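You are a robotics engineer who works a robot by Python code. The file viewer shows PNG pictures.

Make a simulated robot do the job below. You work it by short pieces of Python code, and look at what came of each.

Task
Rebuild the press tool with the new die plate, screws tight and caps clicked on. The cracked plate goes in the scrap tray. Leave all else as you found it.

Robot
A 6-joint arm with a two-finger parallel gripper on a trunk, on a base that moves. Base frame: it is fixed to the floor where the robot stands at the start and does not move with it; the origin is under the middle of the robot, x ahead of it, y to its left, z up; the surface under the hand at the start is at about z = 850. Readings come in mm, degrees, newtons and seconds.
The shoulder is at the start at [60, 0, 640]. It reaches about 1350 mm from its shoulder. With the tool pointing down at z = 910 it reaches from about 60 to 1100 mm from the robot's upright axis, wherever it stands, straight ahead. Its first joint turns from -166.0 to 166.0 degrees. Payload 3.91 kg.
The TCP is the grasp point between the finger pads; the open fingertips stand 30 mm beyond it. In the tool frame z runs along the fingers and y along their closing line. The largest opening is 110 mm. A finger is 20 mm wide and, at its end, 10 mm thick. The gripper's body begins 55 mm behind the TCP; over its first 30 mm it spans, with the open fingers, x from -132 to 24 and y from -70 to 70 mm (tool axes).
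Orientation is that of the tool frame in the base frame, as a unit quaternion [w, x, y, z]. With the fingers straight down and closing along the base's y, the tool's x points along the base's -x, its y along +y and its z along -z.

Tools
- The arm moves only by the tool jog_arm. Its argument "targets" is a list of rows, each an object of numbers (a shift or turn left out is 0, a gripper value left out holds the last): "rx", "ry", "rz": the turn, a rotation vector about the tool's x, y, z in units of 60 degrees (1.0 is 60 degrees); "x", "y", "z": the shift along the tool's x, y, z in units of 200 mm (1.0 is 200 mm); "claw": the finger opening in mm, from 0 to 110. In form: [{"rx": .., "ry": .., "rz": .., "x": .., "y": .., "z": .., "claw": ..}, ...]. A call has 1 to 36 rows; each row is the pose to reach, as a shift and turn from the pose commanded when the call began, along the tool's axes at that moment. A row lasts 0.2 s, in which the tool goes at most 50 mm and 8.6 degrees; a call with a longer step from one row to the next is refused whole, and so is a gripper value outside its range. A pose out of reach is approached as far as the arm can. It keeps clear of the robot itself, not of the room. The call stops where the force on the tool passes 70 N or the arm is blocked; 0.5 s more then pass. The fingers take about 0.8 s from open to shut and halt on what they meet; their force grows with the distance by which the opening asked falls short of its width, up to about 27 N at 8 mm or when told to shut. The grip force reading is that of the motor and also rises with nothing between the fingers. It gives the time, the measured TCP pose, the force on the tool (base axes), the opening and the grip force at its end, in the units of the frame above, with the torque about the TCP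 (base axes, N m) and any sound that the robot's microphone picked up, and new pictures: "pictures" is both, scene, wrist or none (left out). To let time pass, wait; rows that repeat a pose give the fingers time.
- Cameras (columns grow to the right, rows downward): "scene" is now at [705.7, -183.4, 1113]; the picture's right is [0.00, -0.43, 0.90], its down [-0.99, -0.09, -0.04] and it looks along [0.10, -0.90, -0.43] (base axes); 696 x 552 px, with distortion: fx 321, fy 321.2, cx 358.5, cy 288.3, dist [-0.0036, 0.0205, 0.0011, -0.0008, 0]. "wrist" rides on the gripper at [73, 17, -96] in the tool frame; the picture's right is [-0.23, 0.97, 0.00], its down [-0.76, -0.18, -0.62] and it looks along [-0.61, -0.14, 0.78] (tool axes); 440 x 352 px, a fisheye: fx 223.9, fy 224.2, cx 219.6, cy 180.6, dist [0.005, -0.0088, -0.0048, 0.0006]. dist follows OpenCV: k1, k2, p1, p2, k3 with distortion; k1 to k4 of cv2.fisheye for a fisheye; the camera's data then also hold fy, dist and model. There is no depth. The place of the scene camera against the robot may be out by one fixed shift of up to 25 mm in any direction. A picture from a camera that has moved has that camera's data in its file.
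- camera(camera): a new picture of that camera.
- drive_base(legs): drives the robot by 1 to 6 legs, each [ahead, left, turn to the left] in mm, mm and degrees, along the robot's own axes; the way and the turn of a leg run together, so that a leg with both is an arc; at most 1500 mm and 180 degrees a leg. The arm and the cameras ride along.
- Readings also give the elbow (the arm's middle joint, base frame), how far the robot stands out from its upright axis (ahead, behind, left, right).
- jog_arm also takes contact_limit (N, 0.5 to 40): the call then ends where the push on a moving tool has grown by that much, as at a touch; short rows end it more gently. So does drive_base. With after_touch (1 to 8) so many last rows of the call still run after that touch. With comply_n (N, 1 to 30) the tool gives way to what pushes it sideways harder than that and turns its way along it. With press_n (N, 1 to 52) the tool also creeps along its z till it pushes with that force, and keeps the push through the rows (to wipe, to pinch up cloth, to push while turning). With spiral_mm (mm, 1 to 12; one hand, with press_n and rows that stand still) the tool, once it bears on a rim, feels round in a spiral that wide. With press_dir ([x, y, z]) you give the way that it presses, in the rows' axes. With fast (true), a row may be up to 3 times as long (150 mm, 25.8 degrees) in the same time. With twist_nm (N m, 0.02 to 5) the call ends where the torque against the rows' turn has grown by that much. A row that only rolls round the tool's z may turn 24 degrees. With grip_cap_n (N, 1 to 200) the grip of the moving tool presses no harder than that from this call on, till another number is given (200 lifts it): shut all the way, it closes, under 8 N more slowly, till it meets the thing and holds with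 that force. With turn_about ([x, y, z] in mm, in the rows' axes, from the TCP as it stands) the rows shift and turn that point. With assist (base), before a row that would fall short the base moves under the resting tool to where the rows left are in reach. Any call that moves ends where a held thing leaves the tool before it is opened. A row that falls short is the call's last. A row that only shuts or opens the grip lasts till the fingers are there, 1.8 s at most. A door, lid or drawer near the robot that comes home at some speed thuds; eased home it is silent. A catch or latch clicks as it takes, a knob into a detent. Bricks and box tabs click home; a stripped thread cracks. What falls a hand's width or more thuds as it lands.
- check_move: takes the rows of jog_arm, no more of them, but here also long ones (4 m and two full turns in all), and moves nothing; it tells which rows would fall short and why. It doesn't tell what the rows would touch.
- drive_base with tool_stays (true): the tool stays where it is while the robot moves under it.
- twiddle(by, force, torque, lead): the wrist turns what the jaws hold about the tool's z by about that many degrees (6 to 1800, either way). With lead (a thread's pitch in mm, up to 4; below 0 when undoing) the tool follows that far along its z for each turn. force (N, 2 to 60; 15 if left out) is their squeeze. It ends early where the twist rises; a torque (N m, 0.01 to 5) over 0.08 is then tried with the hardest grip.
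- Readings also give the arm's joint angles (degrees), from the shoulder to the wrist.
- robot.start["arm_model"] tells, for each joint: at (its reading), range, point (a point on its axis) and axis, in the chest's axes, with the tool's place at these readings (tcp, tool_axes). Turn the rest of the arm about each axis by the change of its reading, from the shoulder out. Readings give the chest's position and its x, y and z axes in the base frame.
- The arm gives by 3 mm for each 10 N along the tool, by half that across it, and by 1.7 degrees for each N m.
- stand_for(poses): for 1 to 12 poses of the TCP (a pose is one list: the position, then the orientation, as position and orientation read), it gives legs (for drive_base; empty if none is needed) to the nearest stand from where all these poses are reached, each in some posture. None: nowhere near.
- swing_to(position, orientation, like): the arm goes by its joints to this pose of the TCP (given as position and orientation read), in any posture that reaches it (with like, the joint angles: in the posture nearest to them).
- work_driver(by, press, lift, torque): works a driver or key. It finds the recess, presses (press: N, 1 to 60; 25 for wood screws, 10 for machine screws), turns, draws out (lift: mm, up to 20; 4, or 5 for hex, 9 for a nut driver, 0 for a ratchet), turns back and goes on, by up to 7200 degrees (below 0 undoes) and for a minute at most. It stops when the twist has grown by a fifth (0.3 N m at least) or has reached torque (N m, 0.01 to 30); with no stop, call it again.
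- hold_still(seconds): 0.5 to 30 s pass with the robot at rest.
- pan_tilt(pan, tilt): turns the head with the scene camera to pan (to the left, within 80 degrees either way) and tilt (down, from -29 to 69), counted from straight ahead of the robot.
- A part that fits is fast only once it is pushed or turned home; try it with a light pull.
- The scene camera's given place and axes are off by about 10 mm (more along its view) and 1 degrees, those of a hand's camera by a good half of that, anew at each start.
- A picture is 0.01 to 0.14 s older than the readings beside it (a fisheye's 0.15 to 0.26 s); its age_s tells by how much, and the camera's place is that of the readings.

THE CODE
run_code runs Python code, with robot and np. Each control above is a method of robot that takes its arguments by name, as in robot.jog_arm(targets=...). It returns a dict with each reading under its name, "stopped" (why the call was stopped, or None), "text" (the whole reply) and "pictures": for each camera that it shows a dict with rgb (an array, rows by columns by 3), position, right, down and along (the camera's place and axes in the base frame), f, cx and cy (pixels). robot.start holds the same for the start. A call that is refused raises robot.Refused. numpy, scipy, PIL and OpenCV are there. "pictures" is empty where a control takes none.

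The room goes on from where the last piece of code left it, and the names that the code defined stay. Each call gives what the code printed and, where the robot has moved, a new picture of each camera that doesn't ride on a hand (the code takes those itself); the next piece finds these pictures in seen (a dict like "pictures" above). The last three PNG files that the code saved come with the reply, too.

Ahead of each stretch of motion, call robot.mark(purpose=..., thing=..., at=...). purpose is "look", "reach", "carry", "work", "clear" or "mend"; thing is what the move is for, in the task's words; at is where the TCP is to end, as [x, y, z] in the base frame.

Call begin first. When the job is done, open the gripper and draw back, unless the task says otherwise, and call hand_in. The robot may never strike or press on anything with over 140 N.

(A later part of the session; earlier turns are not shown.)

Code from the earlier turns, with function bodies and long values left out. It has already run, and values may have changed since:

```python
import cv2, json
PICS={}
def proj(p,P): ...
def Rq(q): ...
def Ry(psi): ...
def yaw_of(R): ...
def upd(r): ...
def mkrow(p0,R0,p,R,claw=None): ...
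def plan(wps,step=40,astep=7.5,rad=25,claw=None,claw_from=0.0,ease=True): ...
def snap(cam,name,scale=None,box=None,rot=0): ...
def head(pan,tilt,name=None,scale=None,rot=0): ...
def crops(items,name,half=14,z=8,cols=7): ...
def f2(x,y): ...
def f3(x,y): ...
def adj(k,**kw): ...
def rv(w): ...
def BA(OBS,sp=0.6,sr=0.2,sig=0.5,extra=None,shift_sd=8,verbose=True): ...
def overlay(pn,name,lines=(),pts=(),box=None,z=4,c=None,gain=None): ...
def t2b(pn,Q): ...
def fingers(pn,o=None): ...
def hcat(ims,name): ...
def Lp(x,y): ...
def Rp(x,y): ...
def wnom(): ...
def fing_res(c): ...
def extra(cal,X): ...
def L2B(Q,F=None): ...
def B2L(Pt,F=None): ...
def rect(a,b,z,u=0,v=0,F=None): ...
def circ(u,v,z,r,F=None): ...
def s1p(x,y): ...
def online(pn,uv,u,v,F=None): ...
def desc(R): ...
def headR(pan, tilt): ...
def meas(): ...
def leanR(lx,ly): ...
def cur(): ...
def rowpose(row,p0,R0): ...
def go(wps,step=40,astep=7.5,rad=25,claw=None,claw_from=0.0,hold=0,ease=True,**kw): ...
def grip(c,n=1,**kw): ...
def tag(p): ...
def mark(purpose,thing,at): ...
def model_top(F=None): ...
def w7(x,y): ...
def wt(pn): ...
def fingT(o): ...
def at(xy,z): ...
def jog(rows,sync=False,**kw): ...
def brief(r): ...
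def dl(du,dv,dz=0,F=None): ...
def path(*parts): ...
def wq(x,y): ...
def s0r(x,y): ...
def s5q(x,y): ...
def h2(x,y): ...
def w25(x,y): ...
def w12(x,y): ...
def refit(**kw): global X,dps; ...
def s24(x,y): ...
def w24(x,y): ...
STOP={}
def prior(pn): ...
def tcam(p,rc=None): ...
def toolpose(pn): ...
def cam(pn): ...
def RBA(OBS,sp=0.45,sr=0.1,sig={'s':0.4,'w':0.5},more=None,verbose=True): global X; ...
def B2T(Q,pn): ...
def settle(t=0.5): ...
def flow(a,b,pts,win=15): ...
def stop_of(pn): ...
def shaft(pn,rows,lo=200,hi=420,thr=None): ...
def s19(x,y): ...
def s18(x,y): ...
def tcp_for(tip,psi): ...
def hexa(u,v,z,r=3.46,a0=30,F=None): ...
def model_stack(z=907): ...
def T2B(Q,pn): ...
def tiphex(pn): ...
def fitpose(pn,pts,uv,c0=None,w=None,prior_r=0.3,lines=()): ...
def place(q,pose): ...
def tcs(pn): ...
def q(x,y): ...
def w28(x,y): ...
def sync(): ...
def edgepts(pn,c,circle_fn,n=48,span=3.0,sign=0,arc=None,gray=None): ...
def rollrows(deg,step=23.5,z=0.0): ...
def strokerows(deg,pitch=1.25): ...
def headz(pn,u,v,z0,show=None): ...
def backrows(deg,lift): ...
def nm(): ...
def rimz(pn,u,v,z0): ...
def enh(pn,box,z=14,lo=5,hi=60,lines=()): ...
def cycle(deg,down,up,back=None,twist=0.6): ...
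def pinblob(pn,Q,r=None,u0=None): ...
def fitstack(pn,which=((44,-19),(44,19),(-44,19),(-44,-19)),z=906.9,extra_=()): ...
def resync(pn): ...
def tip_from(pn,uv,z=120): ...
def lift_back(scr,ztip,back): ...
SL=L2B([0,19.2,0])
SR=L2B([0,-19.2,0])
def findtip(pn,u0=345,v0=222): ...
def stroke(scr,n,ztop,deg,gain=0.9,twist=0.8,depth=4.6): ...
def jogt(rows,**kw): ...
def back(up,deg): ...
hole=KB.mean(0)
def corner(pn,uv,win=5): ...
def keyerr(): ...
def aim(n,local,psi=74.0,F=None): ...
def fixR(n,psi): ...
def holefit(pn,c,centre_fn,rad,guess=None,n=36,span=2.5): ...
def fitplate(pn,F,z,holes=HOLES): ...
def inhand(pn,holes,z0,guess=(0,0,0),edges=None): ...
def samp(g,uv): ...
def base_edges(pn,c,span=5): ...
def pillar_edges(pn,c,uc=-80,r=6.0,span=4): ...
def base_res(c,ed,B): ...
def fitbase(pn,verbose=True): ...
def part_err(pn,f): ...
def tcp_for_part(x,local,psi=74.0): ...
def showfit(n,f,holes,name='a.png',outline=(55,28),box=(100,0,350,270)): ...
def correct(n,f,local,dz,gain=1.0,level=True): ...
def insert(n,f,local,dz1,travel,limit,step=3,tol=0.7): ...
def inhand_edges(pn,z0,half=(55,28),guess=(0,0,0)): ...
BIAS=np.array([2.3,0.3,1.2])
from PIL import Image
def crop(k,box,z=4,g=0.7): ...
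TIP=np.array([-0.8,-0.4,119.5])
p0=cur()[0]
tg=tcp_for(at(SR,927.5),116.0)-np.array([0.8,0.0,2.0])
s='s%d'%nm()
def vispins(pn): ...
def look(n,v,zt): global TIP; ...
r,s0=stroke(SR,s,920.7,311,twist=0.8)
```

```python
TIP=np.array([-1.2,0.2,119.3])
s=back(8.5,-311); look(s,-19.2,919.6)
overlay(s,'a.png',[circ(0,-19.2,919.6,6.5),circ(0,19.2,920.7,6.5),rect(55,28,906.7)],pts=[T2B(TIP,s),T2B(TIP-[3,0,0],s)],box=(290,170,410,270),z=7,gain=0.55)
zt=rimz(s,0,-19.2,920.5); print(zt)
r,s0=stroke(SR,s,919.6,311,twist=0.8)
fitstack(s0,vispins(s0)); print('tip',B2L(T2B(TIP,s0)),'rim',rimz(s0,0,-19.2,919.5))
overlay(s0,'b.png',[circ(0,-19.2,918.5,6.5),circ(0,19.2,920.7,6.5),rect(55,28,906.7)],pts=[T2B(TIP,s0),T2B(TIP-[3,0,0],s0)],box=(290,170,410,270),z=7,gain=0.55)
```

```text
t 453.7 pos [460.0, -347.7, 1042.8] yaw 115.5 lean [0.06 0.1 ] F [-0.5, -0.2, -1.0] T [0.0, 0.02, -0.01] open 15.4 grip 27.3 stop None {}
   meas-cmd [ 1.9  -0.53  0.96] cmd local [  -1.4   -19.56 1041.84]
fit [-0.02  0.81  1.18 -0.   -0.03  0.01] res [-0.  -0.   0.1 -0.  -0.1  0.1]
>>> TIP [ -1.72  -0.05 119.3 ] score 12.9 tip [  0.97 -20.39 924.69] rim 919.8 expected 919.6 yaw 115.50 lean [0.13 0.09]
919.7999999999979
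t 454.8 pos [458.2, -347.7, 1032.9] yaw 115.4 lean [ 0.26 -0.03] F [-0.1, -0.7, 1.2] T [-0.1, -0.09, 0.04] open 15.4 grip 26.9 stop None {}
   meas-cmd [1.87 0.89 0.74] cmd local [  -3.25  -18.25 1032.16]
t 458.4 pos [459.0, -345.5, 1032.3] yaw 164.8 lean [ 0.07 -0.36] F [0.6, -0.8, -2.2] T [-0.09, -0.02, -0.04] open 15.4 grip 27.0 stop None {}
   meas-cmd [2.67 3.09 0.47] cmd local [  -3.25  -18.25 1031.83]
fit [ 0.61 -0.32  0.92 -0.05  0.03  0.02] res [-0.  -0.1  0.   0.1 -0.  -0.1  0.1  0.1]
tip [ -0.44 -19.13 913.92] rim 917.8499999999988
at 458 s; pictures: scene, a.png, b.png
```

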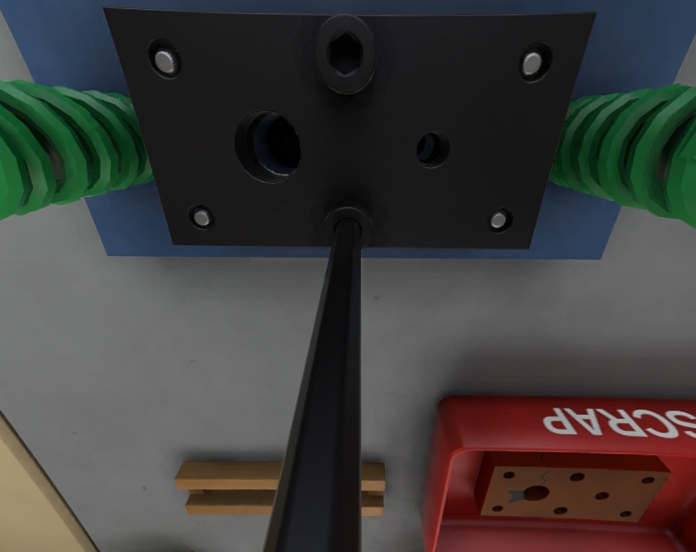

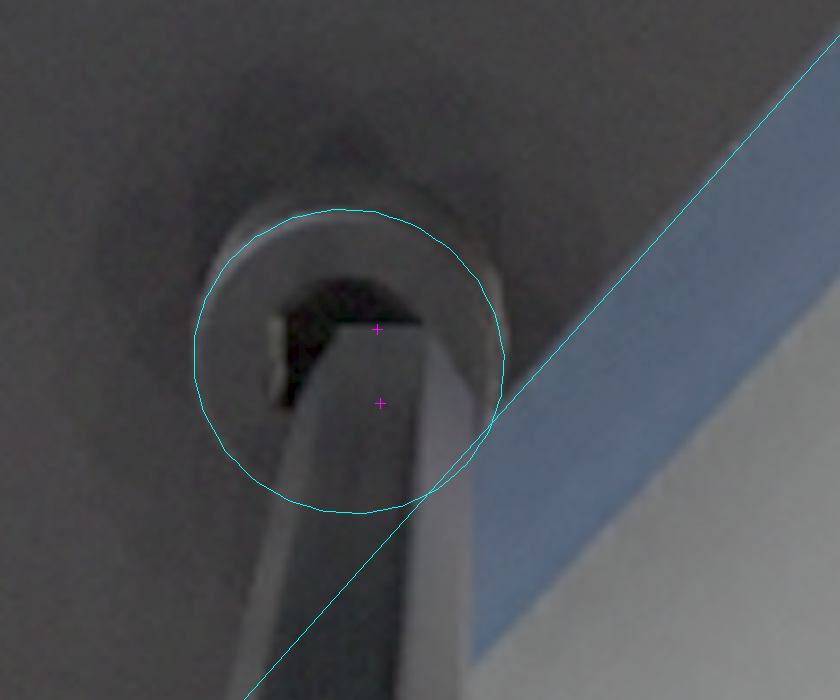

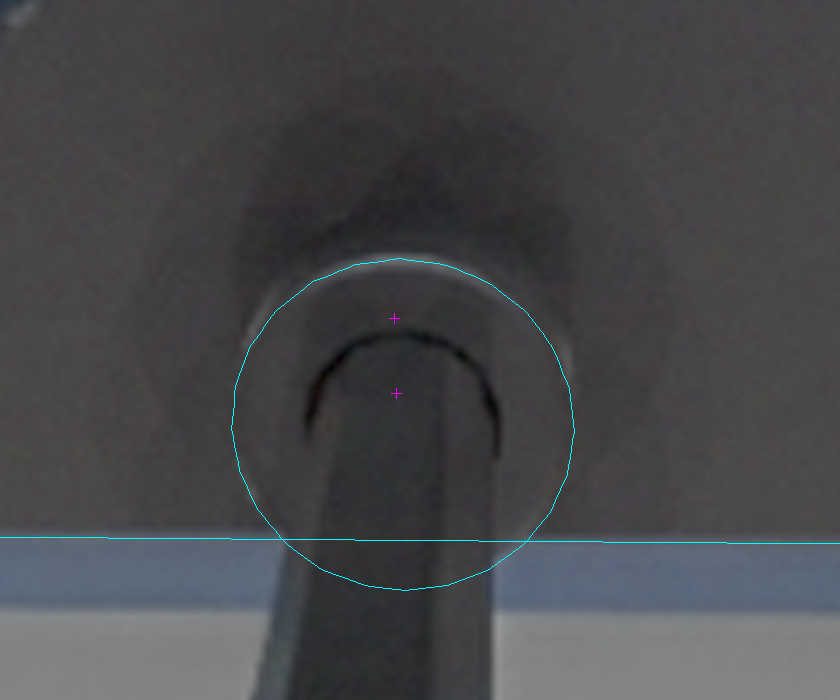

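```python
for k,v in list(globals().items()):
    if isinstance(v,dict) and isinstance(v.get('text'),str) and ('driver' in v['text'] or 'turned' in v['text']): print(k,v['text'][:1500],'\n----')
zt=918.5
for i in range(3):
    s=back(8.5,-311); look(s,-19.2,zt)
    if np.hypot(*TIP[:2])>4.5: print('key pitched'); break
    r,s0=stroke(SR,s,zt,311,twist=0.8)
    zt-=1.08
    fitstack(s0,vispins(s0)); print('### tip',B2L(T2B(TIP,s0)),'rim',rimz(s0,0,-19.2,zt+0.5),'expected',zt-0.65)
    if r['stopped']: break
overlay(s0,'b.png',[circ(0,-19.2,zt,6.5),circ(0,19.2,920.7,6.5),rect(55,28,906.7)],pts=[T2B(TIP,s0),T2B(TIP-[3,0,0],s0)],box=(290,170,410,270),z=7,gain=0.55)
```

```text
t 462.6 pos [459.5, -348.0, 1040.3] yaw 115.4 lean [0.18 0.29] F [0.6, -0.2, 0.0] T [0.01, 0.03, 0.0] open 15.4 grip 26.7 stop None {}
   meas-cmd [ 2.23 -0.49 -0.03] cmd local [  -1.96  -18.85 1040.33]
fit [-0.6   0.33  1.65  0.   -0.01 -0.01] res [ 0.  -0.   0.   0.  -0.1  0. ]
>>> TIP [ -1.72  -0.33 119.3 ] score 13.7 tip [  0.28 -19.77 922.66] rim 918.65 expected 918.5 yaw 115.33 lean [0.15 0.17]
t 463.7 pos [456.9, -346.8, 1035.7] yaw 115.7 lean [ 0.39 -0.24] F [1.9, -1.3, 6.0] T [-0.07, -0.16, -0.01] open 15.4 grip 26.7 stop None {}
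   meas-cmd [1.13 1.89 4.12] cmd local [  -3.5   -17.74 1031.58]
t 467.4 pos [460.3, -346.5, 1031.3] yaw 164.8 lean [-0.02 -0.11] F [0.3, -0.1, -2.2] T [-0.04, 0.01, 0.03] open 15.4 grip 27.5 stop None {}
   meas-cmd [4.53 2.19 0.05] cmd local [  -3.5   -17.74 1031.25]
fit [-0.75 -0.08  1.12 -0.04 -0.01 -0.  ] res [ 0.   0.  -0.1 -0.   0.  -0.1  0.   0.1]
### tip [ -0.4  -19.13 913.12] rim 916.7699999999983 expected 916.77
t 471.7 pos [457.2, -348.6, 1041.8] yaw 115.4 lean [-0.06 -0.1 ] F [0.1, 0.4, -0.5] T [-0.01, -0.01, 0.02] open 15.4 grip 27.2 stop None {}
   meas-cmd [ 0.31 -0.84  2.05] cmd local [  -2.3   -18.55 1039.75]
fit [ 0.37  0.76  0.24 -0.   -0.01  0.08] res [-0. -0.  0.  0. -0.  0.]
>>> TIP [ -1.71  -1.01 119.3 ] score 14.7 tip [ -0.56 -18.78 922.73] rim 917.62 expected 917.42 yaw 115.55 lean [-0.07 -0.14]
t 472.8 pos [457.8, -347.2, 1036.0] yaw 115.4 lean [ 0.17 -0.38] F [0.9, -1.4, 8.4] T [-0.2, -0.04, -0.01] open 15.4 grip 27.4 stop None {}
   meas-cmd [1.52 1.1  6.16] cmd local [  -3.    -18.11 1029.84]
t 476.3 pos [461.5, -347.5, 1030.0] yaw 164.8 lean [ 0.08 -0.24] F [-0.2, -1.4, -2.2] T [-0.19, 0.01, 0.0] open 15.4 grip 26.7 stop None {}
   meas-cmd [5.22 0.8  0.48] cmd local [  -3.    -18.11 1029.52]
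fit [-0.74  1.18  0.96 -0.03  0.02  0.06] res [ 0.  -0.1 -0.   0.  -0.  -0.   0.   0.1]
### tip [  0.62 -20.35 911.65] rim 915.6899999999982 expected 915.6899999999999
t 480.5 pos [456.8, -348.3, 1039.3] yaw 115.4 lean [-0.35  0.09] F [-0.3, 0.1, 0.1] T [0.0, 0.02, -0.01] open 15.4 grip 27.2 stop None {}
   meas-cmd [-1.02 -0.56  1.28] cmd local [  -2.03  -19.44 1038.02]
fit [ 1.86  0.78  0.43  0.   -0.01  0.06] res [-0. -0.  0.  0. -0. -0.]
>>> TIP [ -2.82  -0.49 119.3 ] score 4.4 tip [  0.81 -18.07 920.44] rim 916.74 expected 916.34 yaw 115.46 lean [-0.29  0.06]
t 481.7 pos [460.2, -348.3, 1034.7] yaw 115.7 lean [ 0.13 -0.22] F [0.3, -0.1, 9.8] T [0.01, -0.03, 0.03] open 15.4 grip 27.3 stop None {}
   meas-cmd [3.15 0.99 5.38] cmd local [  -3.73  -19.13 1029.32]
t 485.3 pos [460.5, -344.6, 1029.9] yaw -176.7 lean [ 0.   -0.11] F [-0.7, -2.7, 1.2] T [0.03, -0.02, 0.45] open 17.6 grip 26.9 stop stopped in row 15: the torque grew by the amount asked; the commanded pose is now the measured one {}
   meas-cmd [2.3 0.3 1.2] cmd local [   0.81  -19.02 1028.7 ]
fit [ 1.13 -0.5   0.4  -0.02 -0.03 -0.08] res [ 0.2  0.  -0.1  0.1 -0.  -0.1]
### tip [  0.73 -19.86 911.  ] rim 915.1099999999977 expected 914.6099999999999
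at 485 s; pictures: scene, b.png
```

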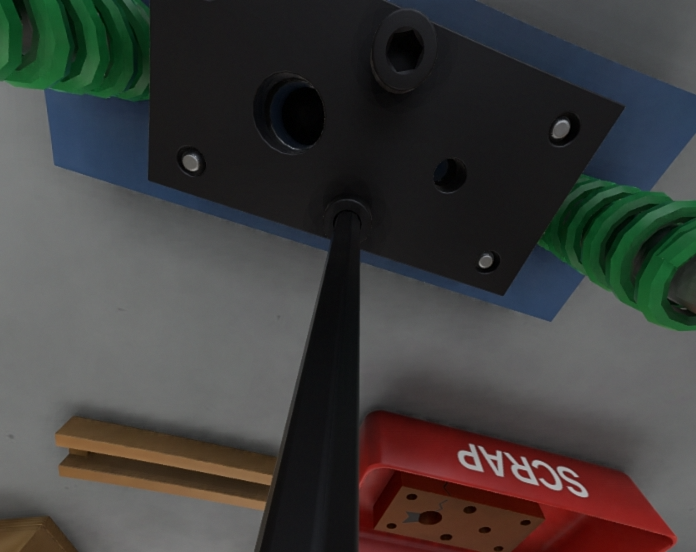

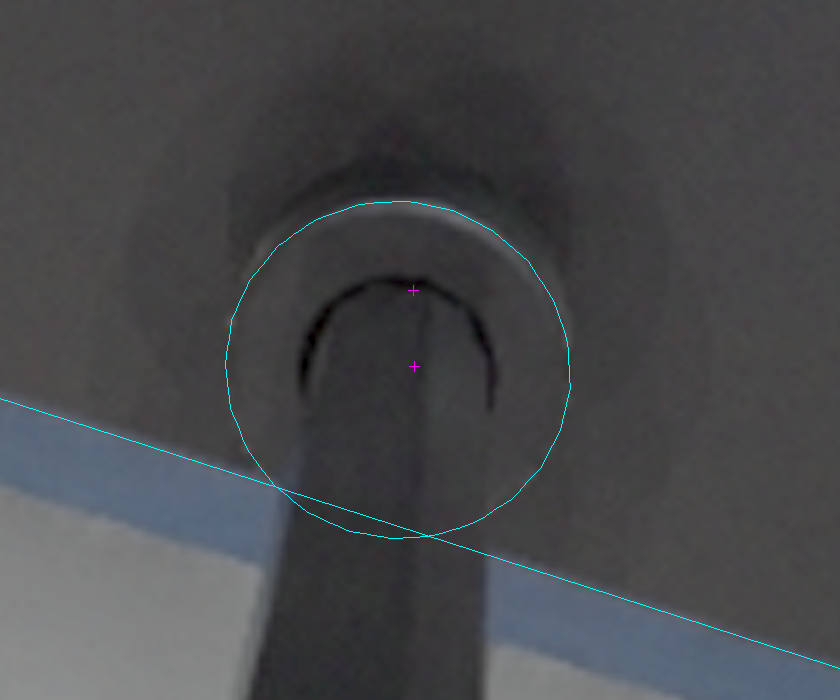

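```python
TIP=np.array([-1.9,-0.6,119.3])
for k in ('s28','s29'):
    print(k,'tight rims at first',rimz(k,0,-19.2,915.5),rimz(k,0,19.2,915.5))
sA=s0
rows=[dict(rz=a/60,z=0.8/200) for a in (2,4,6,8,10,10,10)]
r=jogt(rows,twist_nm=0.6)
print({k:r[k] for k in r if k not in('pictures','text')})
s0='s%d'%nm(); snap('scene',s0); fitstack(s0,vispins(s0)); print(rimz(s0,0,-19.2,915.5))
n='w%d'%nm(); snap('wrist',n,2)
def topview(pn,u,v,z,half=10,sc=30,g=0.5):
    xs=np.linspace(-half,half,int(2*half*sc)); U,V=np.meshgrid(xs,xs)
    uv=proj(cam(pn),L2B(np.c_[u+U.ravel(),v-V.ravel(),np.full(U.size,z)])).astype(np.float32)
    a=cv2.remap(PICS[pn]['rgb'],uv[:,0].reshape(U.shape),uv[:,1].reshape(U.shape),cv2.INTER_CUBIC)
    return (255*(a/255.)**g).astype(np.uint8)
Image.fromarray(np.hstack([topview(k,0,-19.2,915.2) for k in (sA,s0)])).save('a.png')
```

```text
s28 tight rims at first 917.7999999999952 918.3999999999946
s29 tight rims at first 917.5499999999954 917.0499999999959
t 487.9 pos [460.5, -344.9, 1029.8] yaw 174.5 lean [-0.01 -0.23] F [3.1, -1.3, 1.1] T [0.11, -0.17, 0.85] open 21.3 grip 26.5 stop None {'mean force': [2.85, -1.09, 1.63]}
   meas-cmd [2.3 0.  1.9] cmd local [   0.81  -19.02 1027.9 ]
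{'stopped': None, 'time_s': 487.9, 'position': [460.5, -344.9, 1029.8], 'orientation': [0.002, 0.999, -0.048, 0.0], 'ft_force': [3.1, -1.3, 1.1], 'mean force': [2.85, -1.09, 1.63], 'wrist_torque': [0.11, -0.17, 0.85], 'opening': 21.3, 'grasp_force': 26.5, 'joint angles': [40.8, -6.7, 0.0, 101.3, 0.0, 85.1, 144.7], 'elbow': [44.1, 15.6, 1233.4], "joints allow a turn about the tool's z of": [20.0, -310.0], 'robot x, y, heading': [1.0, 1.9, 0.1], 'stands out': [560.0, 305.0, 305.0, 406.0], 'chest position': [62.4, -1.1, 639.7], 'chest axes': [[1.0, 0.0, -0.0023], [0.0, 1.0, 0.0011], [0.0023, -0.0011, 1.0]], 'head pan, tilt': [0.1, 28.0]}
fit [ 1.21 -0.03  0.37 -0.17  0.07 -0.06] res [ 0.1  0.  -0.3  0.1 -0.1 -0.4  0.3  0.4]
914.5999999999981
at 488 s; pictures: scene, w123.png, a.png
```

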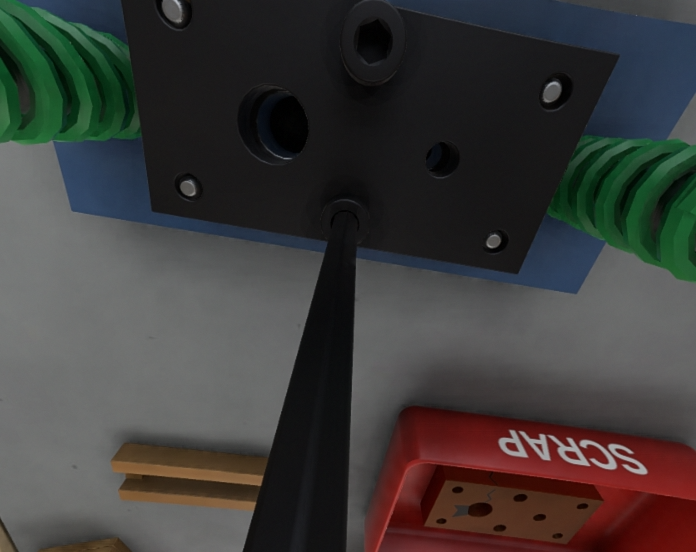

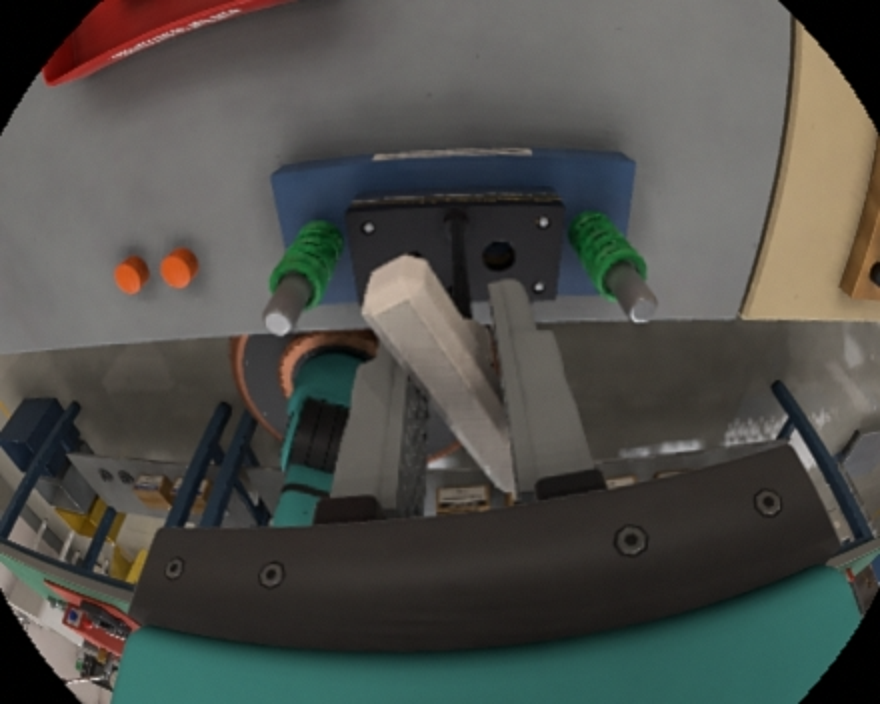

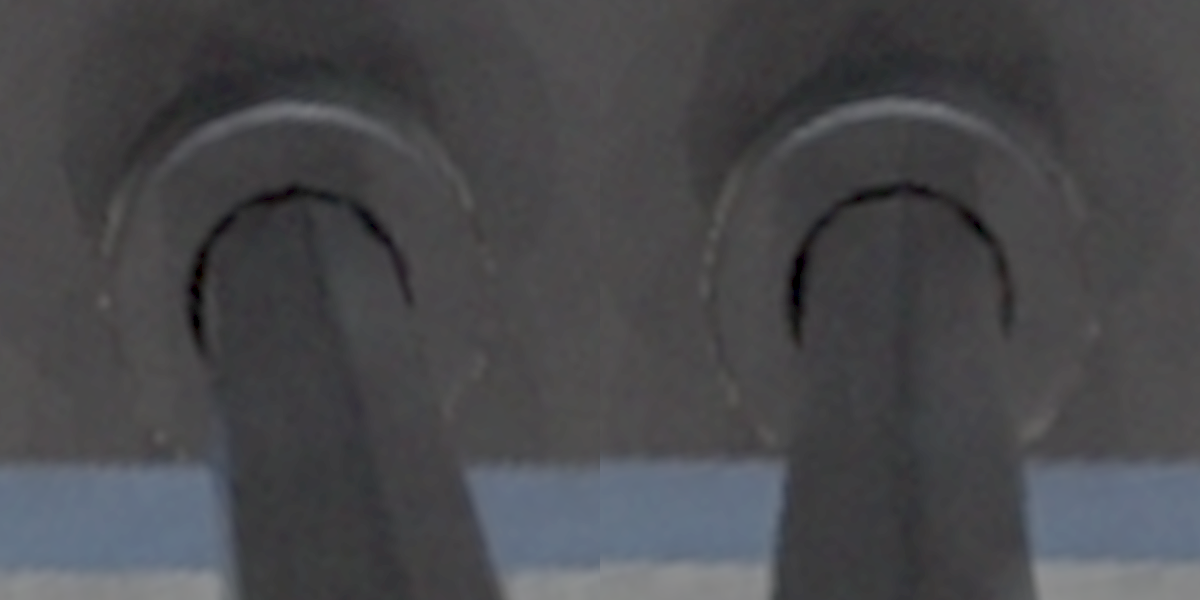

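```python
tipnow=T2B(TIP,s0); print(B2L(tipnow), yaw_of(cur()[1]))
R=cur()[1]; up=927.5-tipnow[2]+1.0
sh=R.T@np.r_[SL[:2]-SR[:2],0]
total=-((116-yaw_of(cur()[1]))%360); print(total)
rows=[dict(rz=-7/60),dict(rz=-14/60,z=-0.8/200),dict(rz=-19/60,z=-3/200),dict(rz=-20/60,z=-10/200),dict(rz=-26/60,z=-up/200)]
N=12; wt=np.ones(N); wt[-1]=0.55; cs=np.cumsum(wt)/wt.sum()
N=13; wt=np.ones(N); wt[0]=0.7; wt[-1]=0.5; cs=np.cumsum(wt)/wt.sum()
for f_ in cs:
    g=f_*f_*(3-2*f_)
    rows.append(dict(rz=float((-26+(total+26)*f_)/60),x=sh[0]*g/200,y=sh[1]*g/200,z=-up/200))
rows.append(rows[-1])
mark('carry','hex key to the inner screw',tcp_for(at(SL,927.5),116))
try:
    r=jogt(rows)
    s='s%d'%nm(); snap('scene',s); look(s,19.2,920.7)
    overlay(s,'a.png',[circ(0,-19.2,914.7,6.5),circ(0,19.2,920.7,6.5),rect(55,28,906.7)],pts=[T2B(TIP,s),T2B(TIP-[3,0,0],s)],box=(290,160,480,330),z=5,gain=0.55)
    n='w%d'%nm(); snap('wrist',n,2)
except robot.Refused as e: print('refused',e)
```

```text
[  1.34 -20.61 910.86] 173.32224051980393
-302.6777594801961
refused row 7 steps farther than a row can; nothing moved
at 488 s; pictures: scene
```

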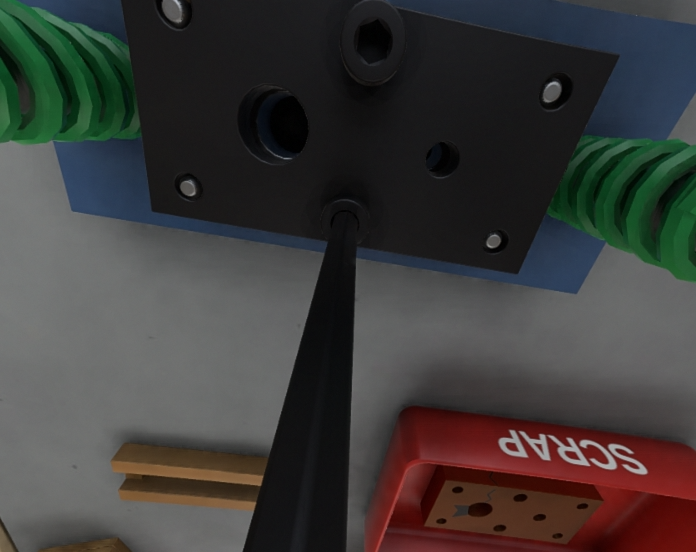

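```python
rows=[dict(rz=-7/60),dict(rz=-14/60,z=-0.8/200),dict(rz=-19/60,z=-3/200),dict(rz=-20/60,z=-10/200),dict(rz=-26/60,z=-up/200)]
a=-26
for g in (0.25,0.7,1.0):
    a-=8.3; rows.append(dict(rz=a/60,x=sh[0]*g/200,y=sh[1]*g/200,z=-up/200))
for q_ in rollrows(total-a):
    rows.append(dict(rz=a/60+q_['rz'],x=sh[0]/200,y=sh[1]/200,z=-up/200))
rows.append(rows[-1])
r=jogt(rows)
s='s%d'%nm(); snap('scene',s); look(s,19.2,920.7)
overlay(s,'a.png',[circ(0,-19.2,914.7,6.5),circ(0,19.2,920.7,6.5),rect(55,28,906.7)],pts=[T2B(TIP,s),T2B(TIP-[3,0,0],s)],box=(290,160,480,330),z=5,gain=0.55)
n='w%d'%nm(); snap('wrist',n,2)
```

```text
t 493.0 pos [423.0, -334.6, 1046.1] yaw 115.3 lean [-0.03 -0.25] F [-1.2, 0.6, -0.6] T [0.01, -0.01, 0.01] open 15.3 grip 27.1 stop None {}
   meas-cmd [1.83 0.01 0.59] cmd local [   0.49   19.41 1045.51]
fit [ 0.08  0.28  1.07 -0.01  0.    0.08] res [-0.   0.  -0.  -0.1  0.1  0.1]
>>> TIP [ -3.37  -0.1  119.3 ] score 15.8 tip [  3.21  19.54 927.85] rim 922.15 expected 920.7 yaw 115.36 lean [ 0.03 -0.35]
at 493 s; pictures: scene, a.png, w125.png
```

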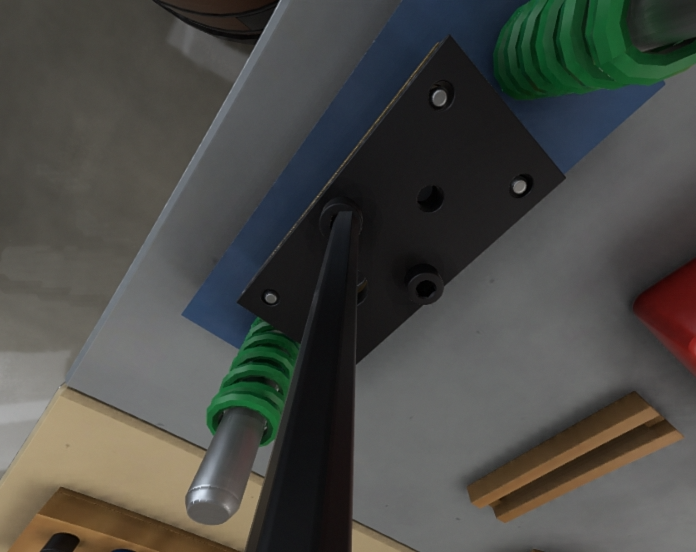

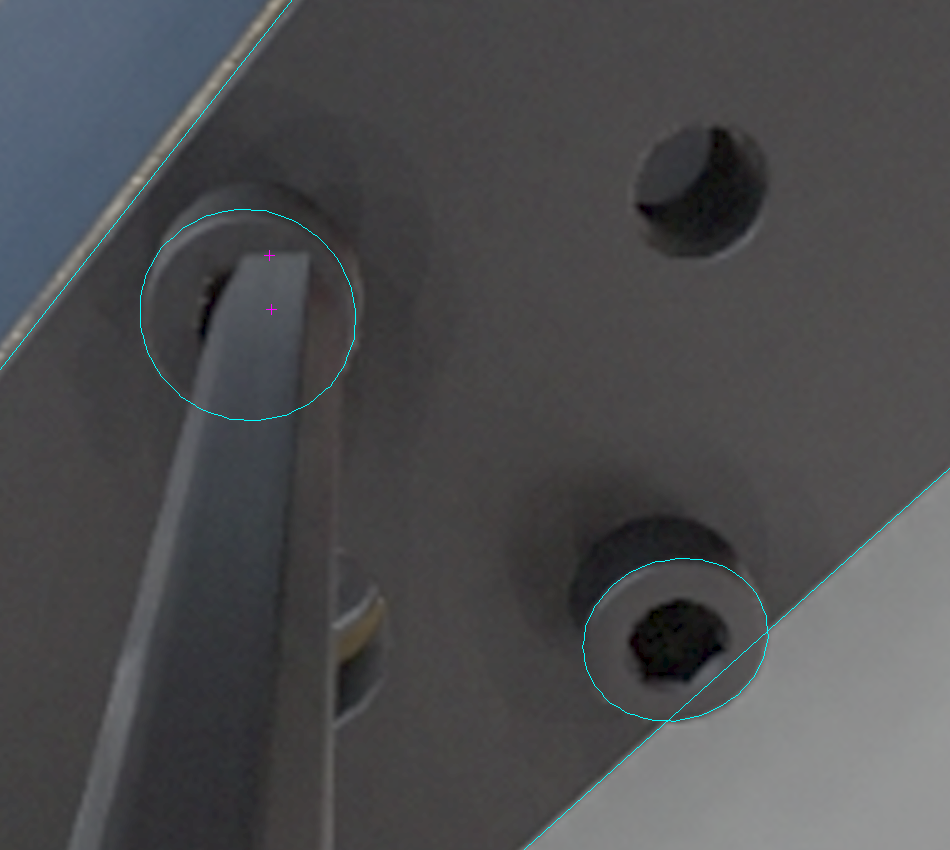

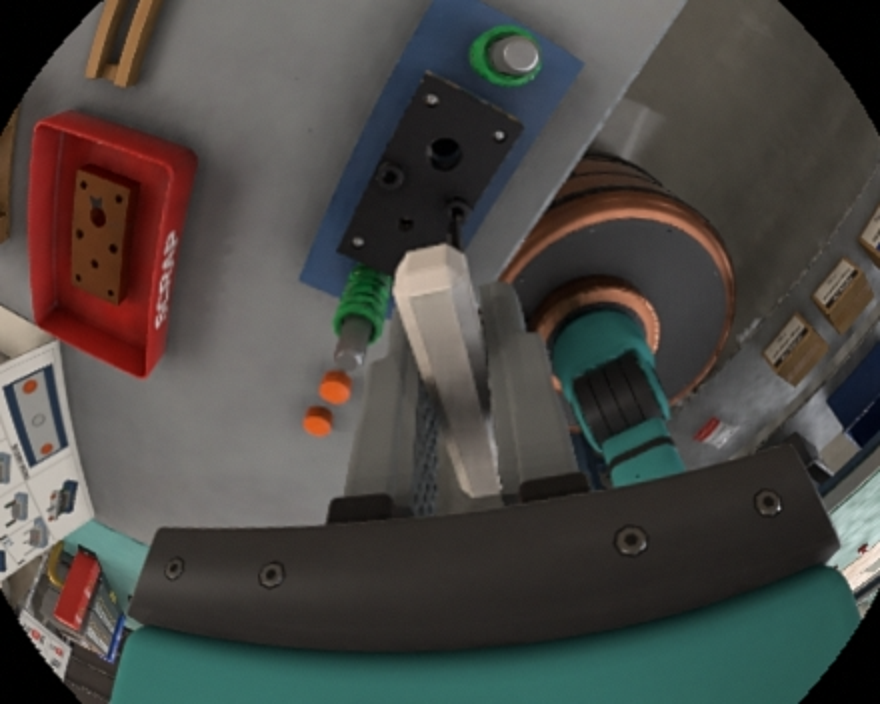

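```python
ims=[]
for k in ('s112',s0,'s113'):
    if k not in PICS: continue
    a=topview(k,0,19.2,920.7,half=9,sc=25).copy(); c_=a.shape[0]//2
    cv2.circle(a,(c_,c_),int(6.5*25),(0,255,255),1); cv2.drawMarker(a,(c_,c_),(255,0,255),0,12); ims.append(a)
Image.fromarray(np.hstack(ims)).save('a.png')
sh_=shaft(s,[470,540],lo=200,hi=400); print(sh_)
```

```text
[[268.05 352.08 470.  ]
 [257.49 349.23 540.  ]]
at 493 s; pictures: a.png
```

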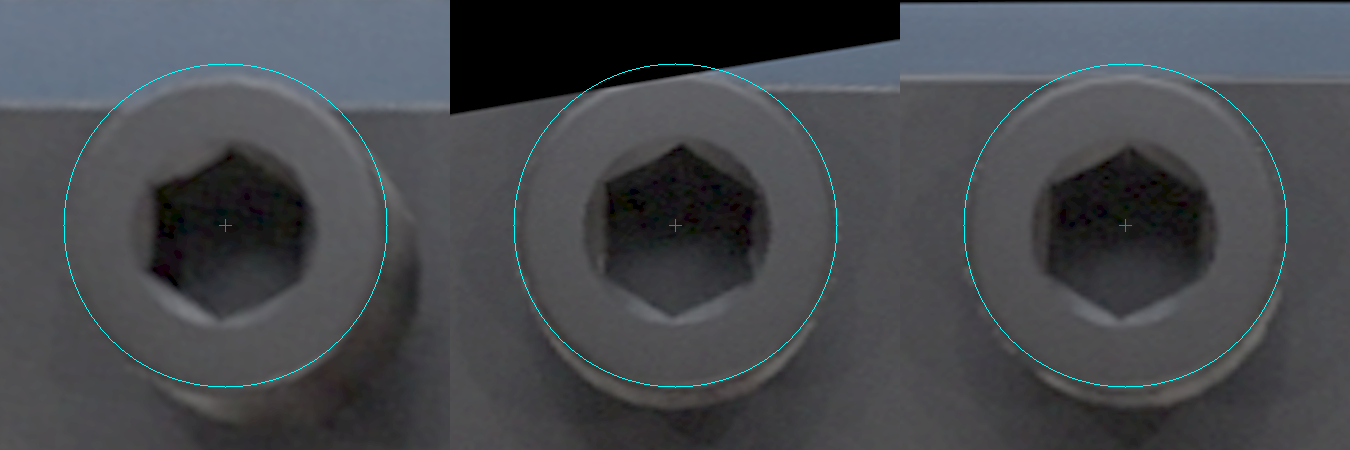

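```python
SL=L2B([0,18.9,0])
mark('work','inner screw',tcp_for(at(SL,916),116))
zt=920.7
for i in range(3):
    if i: s=back(8.5,-311); T0=TIP.copy(); look(s,18.9,zt)
    if np.hypot(*TIP[:2])>6: print('key pitched'); break
    r,s0=stroke(SL,s,zt,311,twist=0.8)
    zt-=1.08
    fitstack(s0,vispins(s0)); print('### tip',B2L(T2B(TIP,s0)),'rim',rimz(s0,0,18.9,zt+0.5),'expected',zt)
    if r['stopped']: break
overlay(s0,'b.png',[circ(0,18.9,zt,6.5),circ(0,-19.2,914.7,6.5),rect(55,28,906.7)],pts=[T2B(TIP,s0),T2B(TIP-[3,0,0],s0)],box=(290,170,410,270),z=7,gain=0.55)
```

```text
t 494.2 pos [421.4, -339.4, 1037.2] yaw 115.8 lean [ 0.27 -0.44] F [1.5, 0.6, 9.4] T [0.01, -0.14, -0.03] open 15.3 grip 26.9 stop None {}
   meas-cmd [ 2.   -0.7   3.44] cmd local [  -3.93   19.98 1033.76]
t 497.8 pos [425.4, -336.5, 1033.2] yaw 164.7 lean [ 0.3  -0.39] F [1.7, 0.2, -2.8] T [0.03, -0.22, 0.05] open 15.3 grip 27.5 stop None {}
   meas-cmd [ 6.    2.2  -0.24] cmd local [  -3.93   19.98 1033.44]
fit [-1.18  0.48  0.68 -0.05  0.04  0.09] res [-0.  -0.1  0.   0.   0.   0.1 -0.   0. ]
### tip [ -0.49  18.77 914.56] rim 919.1199999999982 expected 919.62
t 502.1 pos [421.5, -338.9, 1042.5] yaw 115.3 lean [ 0.01 -0.41] F [0.8, 0.0, -0.4] T [0.02, 0.01, 0.02] open 15.3 grip 27.0 stop None {}
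   meas-cmd [ 0.25 -2.32  0.56] cmd local [  -1.38   18.79 1041.94]
fit [ 0.36  1.06  0.77 -0.02  0.04  0.05] res [-0.1  0.1  0.1 -0.1  0.1  0.1]
>>> TIP [ -3.37  -0.65 119.3 ] score 25.0 tip [ -0.46  19.37 923.95] rim 919.82 expected 919.62 yaw 115.37 lean [-0.03 -0.49]
t 503.4 pos [422.6, -338.8, 1035.7] yaw 115.8 lean [ 0.17 -0.38] F [0.6, -0.2, 9.6] T [0.06, -0.08, 0.0] open 15.3 grip 27.4 stop None {}
   meas-cmd [ 2.68 -0.4   2.69] cmd local [  -3.5    19.56 1033.01]
t 507.0 pos [423.7, -336.2, 1032.0] yaw 164.7 lean [ 0.26 -0.61] F [-0.4, 0.4, -3.4] T [0.0, -0.06, 0.04] open 15.3 grip 27.1 stop None {}
   meas-cmd [ 3.78  2.2  -0.69] cmd local [  -3.5    19.56 1032.69]
fit [ 0.8   0.72  1.09 -0.06 -0.02  0.05] res [ 0.1 -0.1 -0.1  0.   0.1 -0.1 -0.1  0.2]
### tip [  0.05  18.29 913.77] rim 918.189999999998 expected 918.54
t 511.2 pos [422.5, -337.2, 1041.3] yaw 115.2 lean [-0.09 -0.35] F [-0.7, 0.4, -0.2] T [0.0, -0.02, -0.01] open 15.3 grip 26.8 stop None {}
   meas-cmd [ 0.39 -0.63  0.12] cmd local [  -1.14   17.96 1041.18]
fit [ 0.56 -0.07  0.15 -0.01  0.01  0.04] res [-0.  0.  0. -0.  0.  0.]
>>> TIP [ -3.65  -0.11 119.3 ] score 10.8 tip [  0.55  18.89 922.13] rim 918.99 expected 918.54 yaw 115.30 lean [ 0.04 -0.37]
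t 512.4 pos [422.6, -338.4, 1036.1] yaw 115.8 lean [ 0.11 -0.47] F [0.7, -0.4, 5.3] T [-0.05, -0.07, -0.03] open 15.3 grip 26.9 stop None {}
   meas-cmd [2.83 0.46 3.11] cmd local [  -3.98   19.58 1032.99]
t 515.9 pos [424.3, -335.9, 1032.4] yaw 164.6 lean [ 0.15 -0.6 ] F [-0.5, 0.1, -2.4] T [-0.01, -0.01, -0.01] open 15.3 grip 27.2 stop None {}
   meas-cmd [ 4.53  2.96 -0.27] cmd local [  -3.98   19.58 1032.67]
fit [ 0.46  0.32  0.58 -0.04 -0.03  0.09] res [ 0.   0.  -0.1 -0.1  0.1 -0.  -0.   0.1]
### tip [ -0.48  18.53 913.67] rim 917.2599999999978 expected 917.4599999999999
at 516 s; pictures: scene, b.png
```

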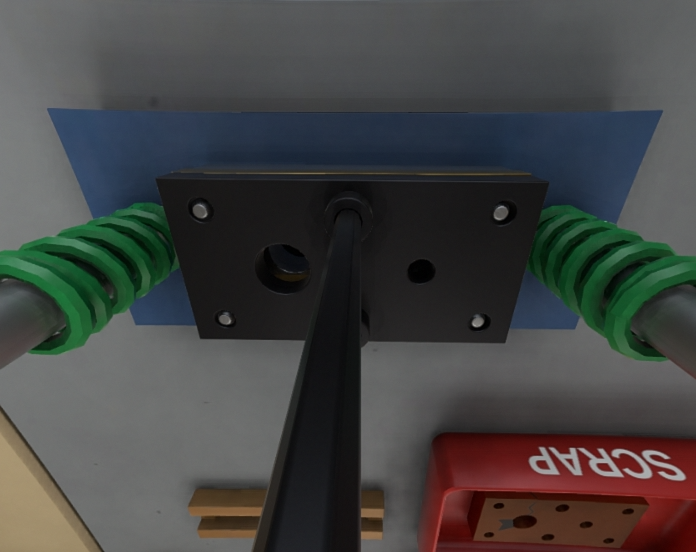

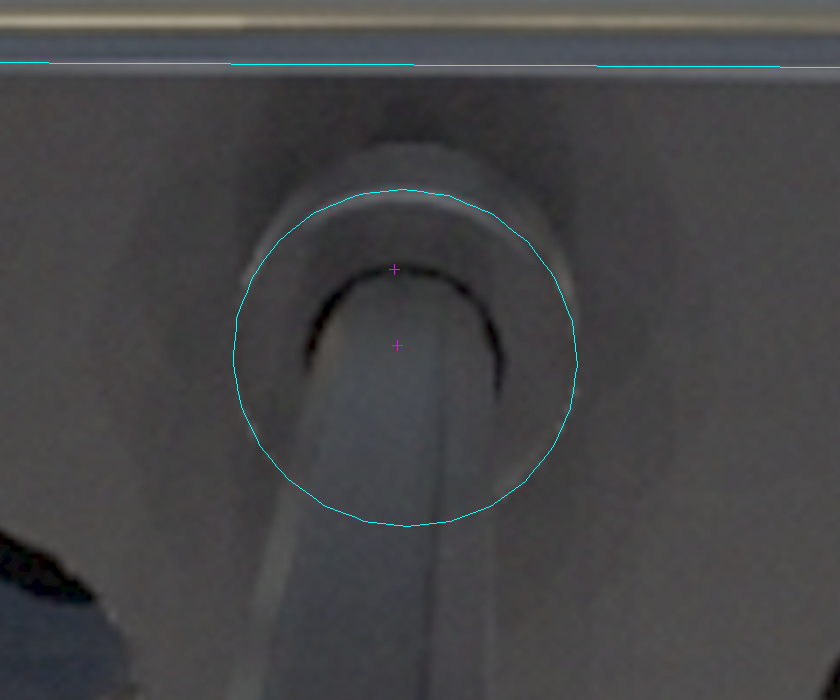

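```python
for i in range(3):
    s=back(8.5,-311); T0=TIP.copy(); look(s,18.9,zt)
    if np.linalg.norm(TIP-T0)>1.6: TIP=(T0+TIP)/2; print('tip jump, averaged')
    r,s0=stroke(SL,s,zt,311,twist=0.7)
    zt-=1.05
    fitstack(s0,vispins(s0)); print('### tip',B2L(T2B(TIP,s0)),'rim',rimz(s0,0,18.9,zt+0.5),'expected',zt)
    if r['stopped'] or r['wrist_torque'][2]>0.25: break
print(r['joint angles'])
overlay(s0,'b.png',[circ(0,18.9,914.7,6.5),circ(0,-19.2,914.7,6.5),rect(55,28,906.7)],pts=[T2B(TIP,s0),T2B(TIP-[3,0,0],s0)],box=(290,170,410,270),z=7,gain=0.55)
```

```text
t 520.6 pos [422.0, -338.9, 1041.7] yaw 115.7 lean [ 0.23 -0.28] F [-0.1, 0.2, -0.8] T [0.02, 0.0, -0.01] open 15.3 grip 27.4 stop None {}
   meas-cmd [ 0.23 -2.33  0.54] cmd local [  -1.23   18.29 1041.16]
fit [ 0.1  -0.16  0.58 -0.02  0.03  0.05] res [-0.1  0.1  0.  -0.1  0.1  0.1]
>>> TIP [ -3.64  -0.11 119.3 ] score 9.3 tip [ -1.13  19.13 922.96] rim 918.01 expected 917.46 yaw 115.78 lean [ 0.18 -0.24]
t 521.7 pos [422.4, -337.4, 1035.4] yaw 115.7 lean [ 0.46 -0.56] F [2.5, -1.3, 8.8] T [-0.12, -0.17, -0.01] open 15.3 grip 27.1 stop None {}
   meas-cmd [2.15 0.52 4.34] cmd local [  -2.95   19.38 1031.06]
t 525.3 pos [424.9, -334.6, 1032.1] yaw 164.7 lean [ 0.26 -0.61] F [1.2, -1.5, 3.7] T [-0.16, -0.02, 0.03] open 15.3 grip 27.0 stop None {}
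   meas-cmd [4.65 3.32 1.36] cmd local [  -2.95   19.38 1030.74]
fit [-0.04 -0.36  1.33 -0.08 -0.01  0.05] res [-0.  -0.1 -0.   0.   0.1 -0.1 -0.1  0.2]
### tip [  0.2   18.28 914.1 ] rim 916.0099999999981 expected 916.41
t 529.7 pos [423.6, -336.9, 1039.9] yaw 115.3 lean [ 0.26 -0.44] F [1.2, 0.4, -1.0] T [-0.01, 0.0, -0.04] open 15.3 grip 26.4 stop None {}
   meas-cmd [ 1.36 -1.27  0.66] cmd local [  -0.2    18.1  1039.24]
fit [-0.62 -0.12 -0.45 -0.01  0.02  0.05] res [-0.1  0.   0.  -0.1  0.1  0.1]
>>> TIP [ -3.66   0.97 119.3 ] score 2.6 tip [ -0.08  19.46 920.13] rim 916.81 expected 916.41 yaw 115.33 lean [ 0.21 -0.49]
t 530.9 pos [422.9, -338.2, 1032.9] yaw 115.7 lean [ 0.08 -0.73] F [0.4, -1.1, 4.8] T [-0.13, 0.05, -0.01] open 15.3 grip 27.4 stop None {}
   meas-cmd [ 2.15 -0.22  1.98] cmd local [  -2.86   18.88 1030.92]
t 534.5 pos [425.2, -335.4, 1030.9] yaw 171.9 lean [ 0.08 -0.47] F [-0.4, -2.5, -2.0] T [-0.13, 0.07, 0.34] open 15.6 grip 27.1 stop stopped in row 15: the torque grew by the amount asked; the commanded pose is now the measured one {}
   meas-cmd [2.3 0.3 1.2] cmd local [  -0.08   17.44 1029.7 ]
fit [-0.1   0.87  0.2  -0.02 -0.05 -0.08] res [ 0.   0.  -0.1  0.   0.1 -0.1 -0.1  0.1]
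### tip [ -0.82  18.68 911.8 ] rim 915.2099999999979 expected 915.36
[42.4, -10.0, 0.0, 104.3, -0.4, 85.3, 145.8]
at 535 s; pictures: scene, b.png
```

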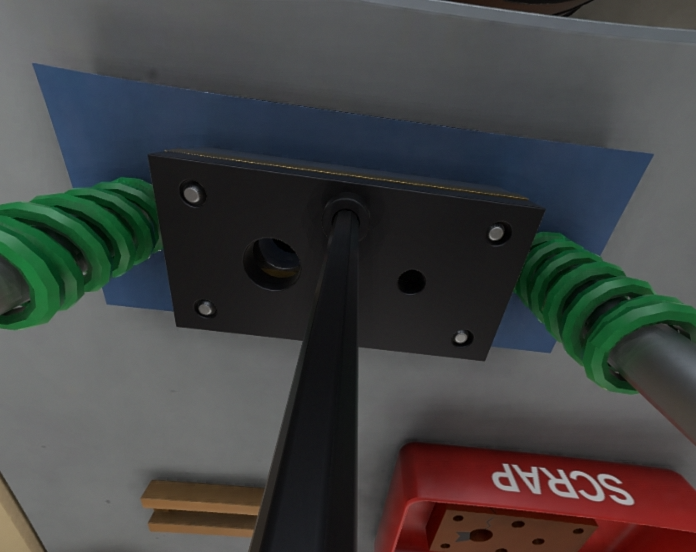

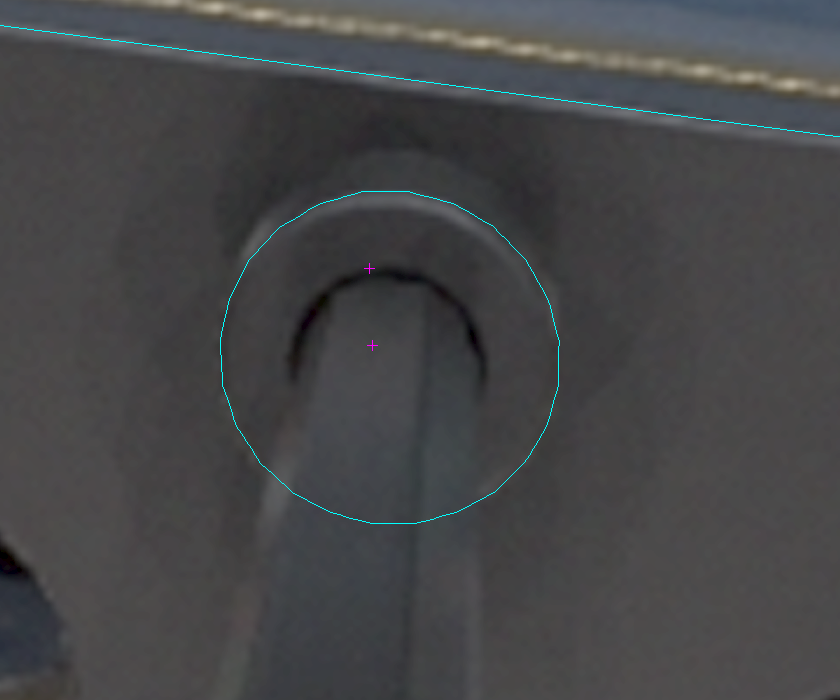

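```python
TIP=np.array([-3.65,-0.1,119.3]); sA=s0
rows=[dict(rz=a/60,z=min(a,6)/6*1.6/200) for a in (2,4,6,8,10,12,12,12)]
r=jogt(rows,twist_nm=0.6)
print({k:r[k] for k in r if k not in('pictures','text')})
s0='s%d'%nm(); snap('scene',s0); fitstack(s0,vispins(s0)); print(rimz(s0,0,18.9,915.5))
Image.fromarray(np.hstack([topview(k,0,18.9,914.9) for k in (sA,s0)])).save('a.png')
```

```text
t 537.0 pos [425.4, -335.4, 1030.8] yaw 161.0 lean [ 0.11 -0.72] F [0.5, -2.1, 2.7] T [0.0, -0.03, 0.83] open 18.7 grip 27.0 stop None {'mean force': [0.64, -2.68, 3.18]}
   meas-cmd [2.5  0.31 2.7 ] cmd local [  -0.09   17.44 1028.1 ]
{'stopped': None, 'time_s': 537.0, 'position': [425.4, -335.4, 1030.8], 'orientation': [0.006, 0.986, -0.165, 0.002], 'ft_force': [0.5, -2.1, 2.7], 'mean force': [0.64, -2.68, 3.18], 'wrist_torque': [0.0, -0.03, 0.83], 'opening': 18.7, 'grasp_force': 27.0, 'joint angles': [42.4, -10.1, 0.0, 104.4, -0.5, 84.9, 156.7], 'elbow': [17.3, 39.3, 1233.9], "joints allow a turn about the tool's z of": [10.0, -330.0], 'robot x, y, heading': [1.0, 1.9, 0.1], 'stands out': [515.0, 305.0, 305.0, 397.0], 'chest position': [62.0, -1.0, 639.8], 'chest axes': [[1.0, 0.0, -0.0018], [0.0, 1.0, 0.001], [0.0018, -0.001, 1.0]], 'head pan, tilt': [0.1, 28.0]}
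fit [-0.1   0.94  0.15 -0.06 -0.02  0.09] res [ 0.1 -0.1 -0.1 -0.   0.  -0.1  0.   0.2]
915.4999999999973
at 537 s; pictures: scene, a.png
```

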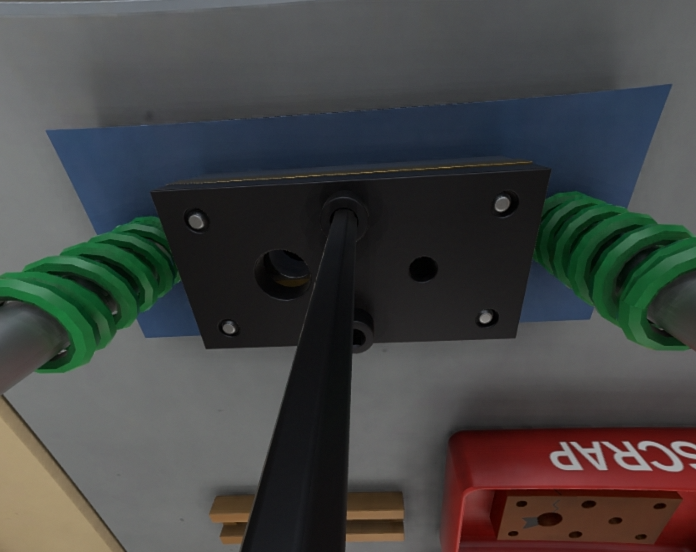

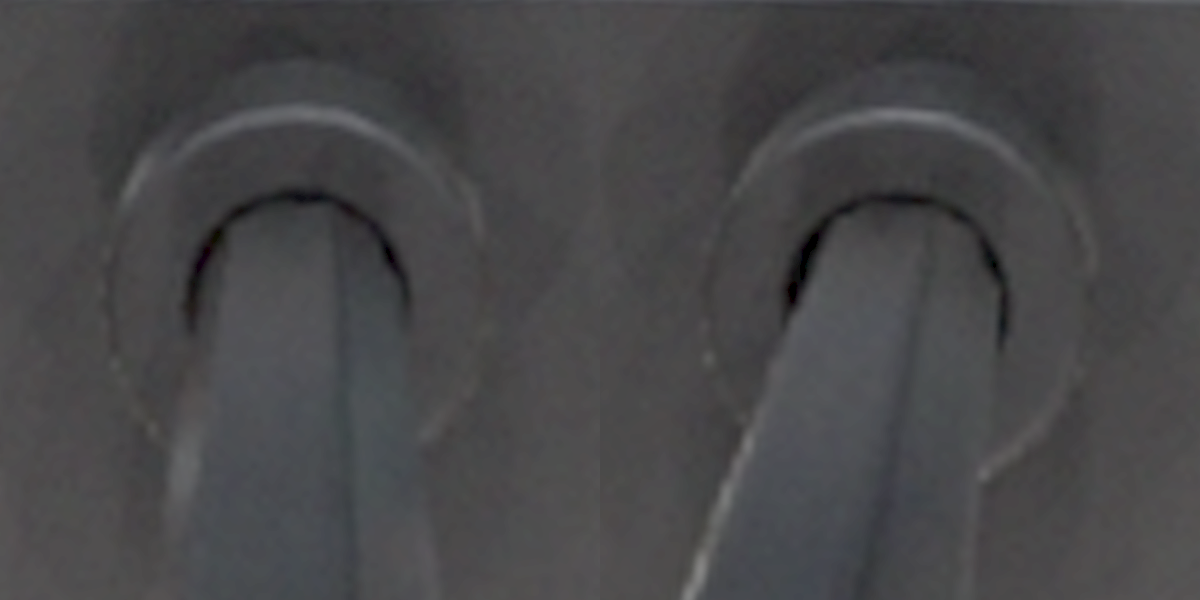

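```python
rows=[dict(rz=-6/60),dict(rz=-11/60,z=-0.8/200),dict(rz=-12.5/60,z=-3/200),dict(rz=-13/60,z=-10/200),dict(rz=-16/60,z=-22/200)]
p0,R0=cur(); y0=yaw_of(R0); total=-((94.7-y0)%360); print(y0,total)
tg=tcp_for(at(hole,895.5),94.7)-np.array([1.3,0.0,2.0]); print(tg)
zt_=1072
def rw(p,a):
    d=R0.T@(np.array(p)-p0)/200; return dict(x=float(d[0]),y=float(d[1]),z=float(d[2]),rz=float(a/60))
N=13; a=-16
wt=np.ones(N); wt[0]=0.65; wt[-1]=0.6; ca=np.cumsum(wt)/wt.sum()
M=15; t_=np.arange(1,M+1)/M; g=t_*t_*(3-2*t_); g=0.5*g+0.5*t_**1.4
for i in range(M):
    ang=-16+(total+16)*(ca[i] if i<N else 1)
    z=min(zt_,p0[2]+22+16*(i+1))
    if i>=M-2: z=zt_-(6,20)[i-M+2]
    rows.append(rw(np.r_[p0[:2]+(tg[:2]-p0[:2])*g[i],z],ang))
for z in (tg[2]+16,tg[2]+4,tg[2],tg[2]): rows.append(rw(at(tg,z),total))
P=np.array([[r_.get(k,0)*200 for k in 'xyz']+[r_['rz']*60] for r_ in rows]); print(np.c_[np.linalg.norm(np.diff(P[:,:3],axis=0),axis=1),np.diff(P[:,3])].round(1).T)
ck=robot.check_move(targets=rows); print(ck['text'][:500])
```

```text
159.85411720137736 -294.84588279862265
[ 767.03 -615.44 1012.8 ]
[[  0.8   2.2   7.   12.   17.9  17.2  22.4  27.4  31.4  34.4  36.5  37.8  38.2  37.8  36.5  34.4  31.5  28.4  27.1  23.2  12.    4.    0. ]
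 [ -5.   -1.5  -0.5  -3.  -14.8 -22.8 -22.8 -22.8 -22.8 -22.8 -22.8 -22.8 -22.8 -22.8 -22.8 -22.8 -13.7   0.    0.    0.    0.    0.    0. ]]
every row is in reach
at 537 s; pictures: scene
```

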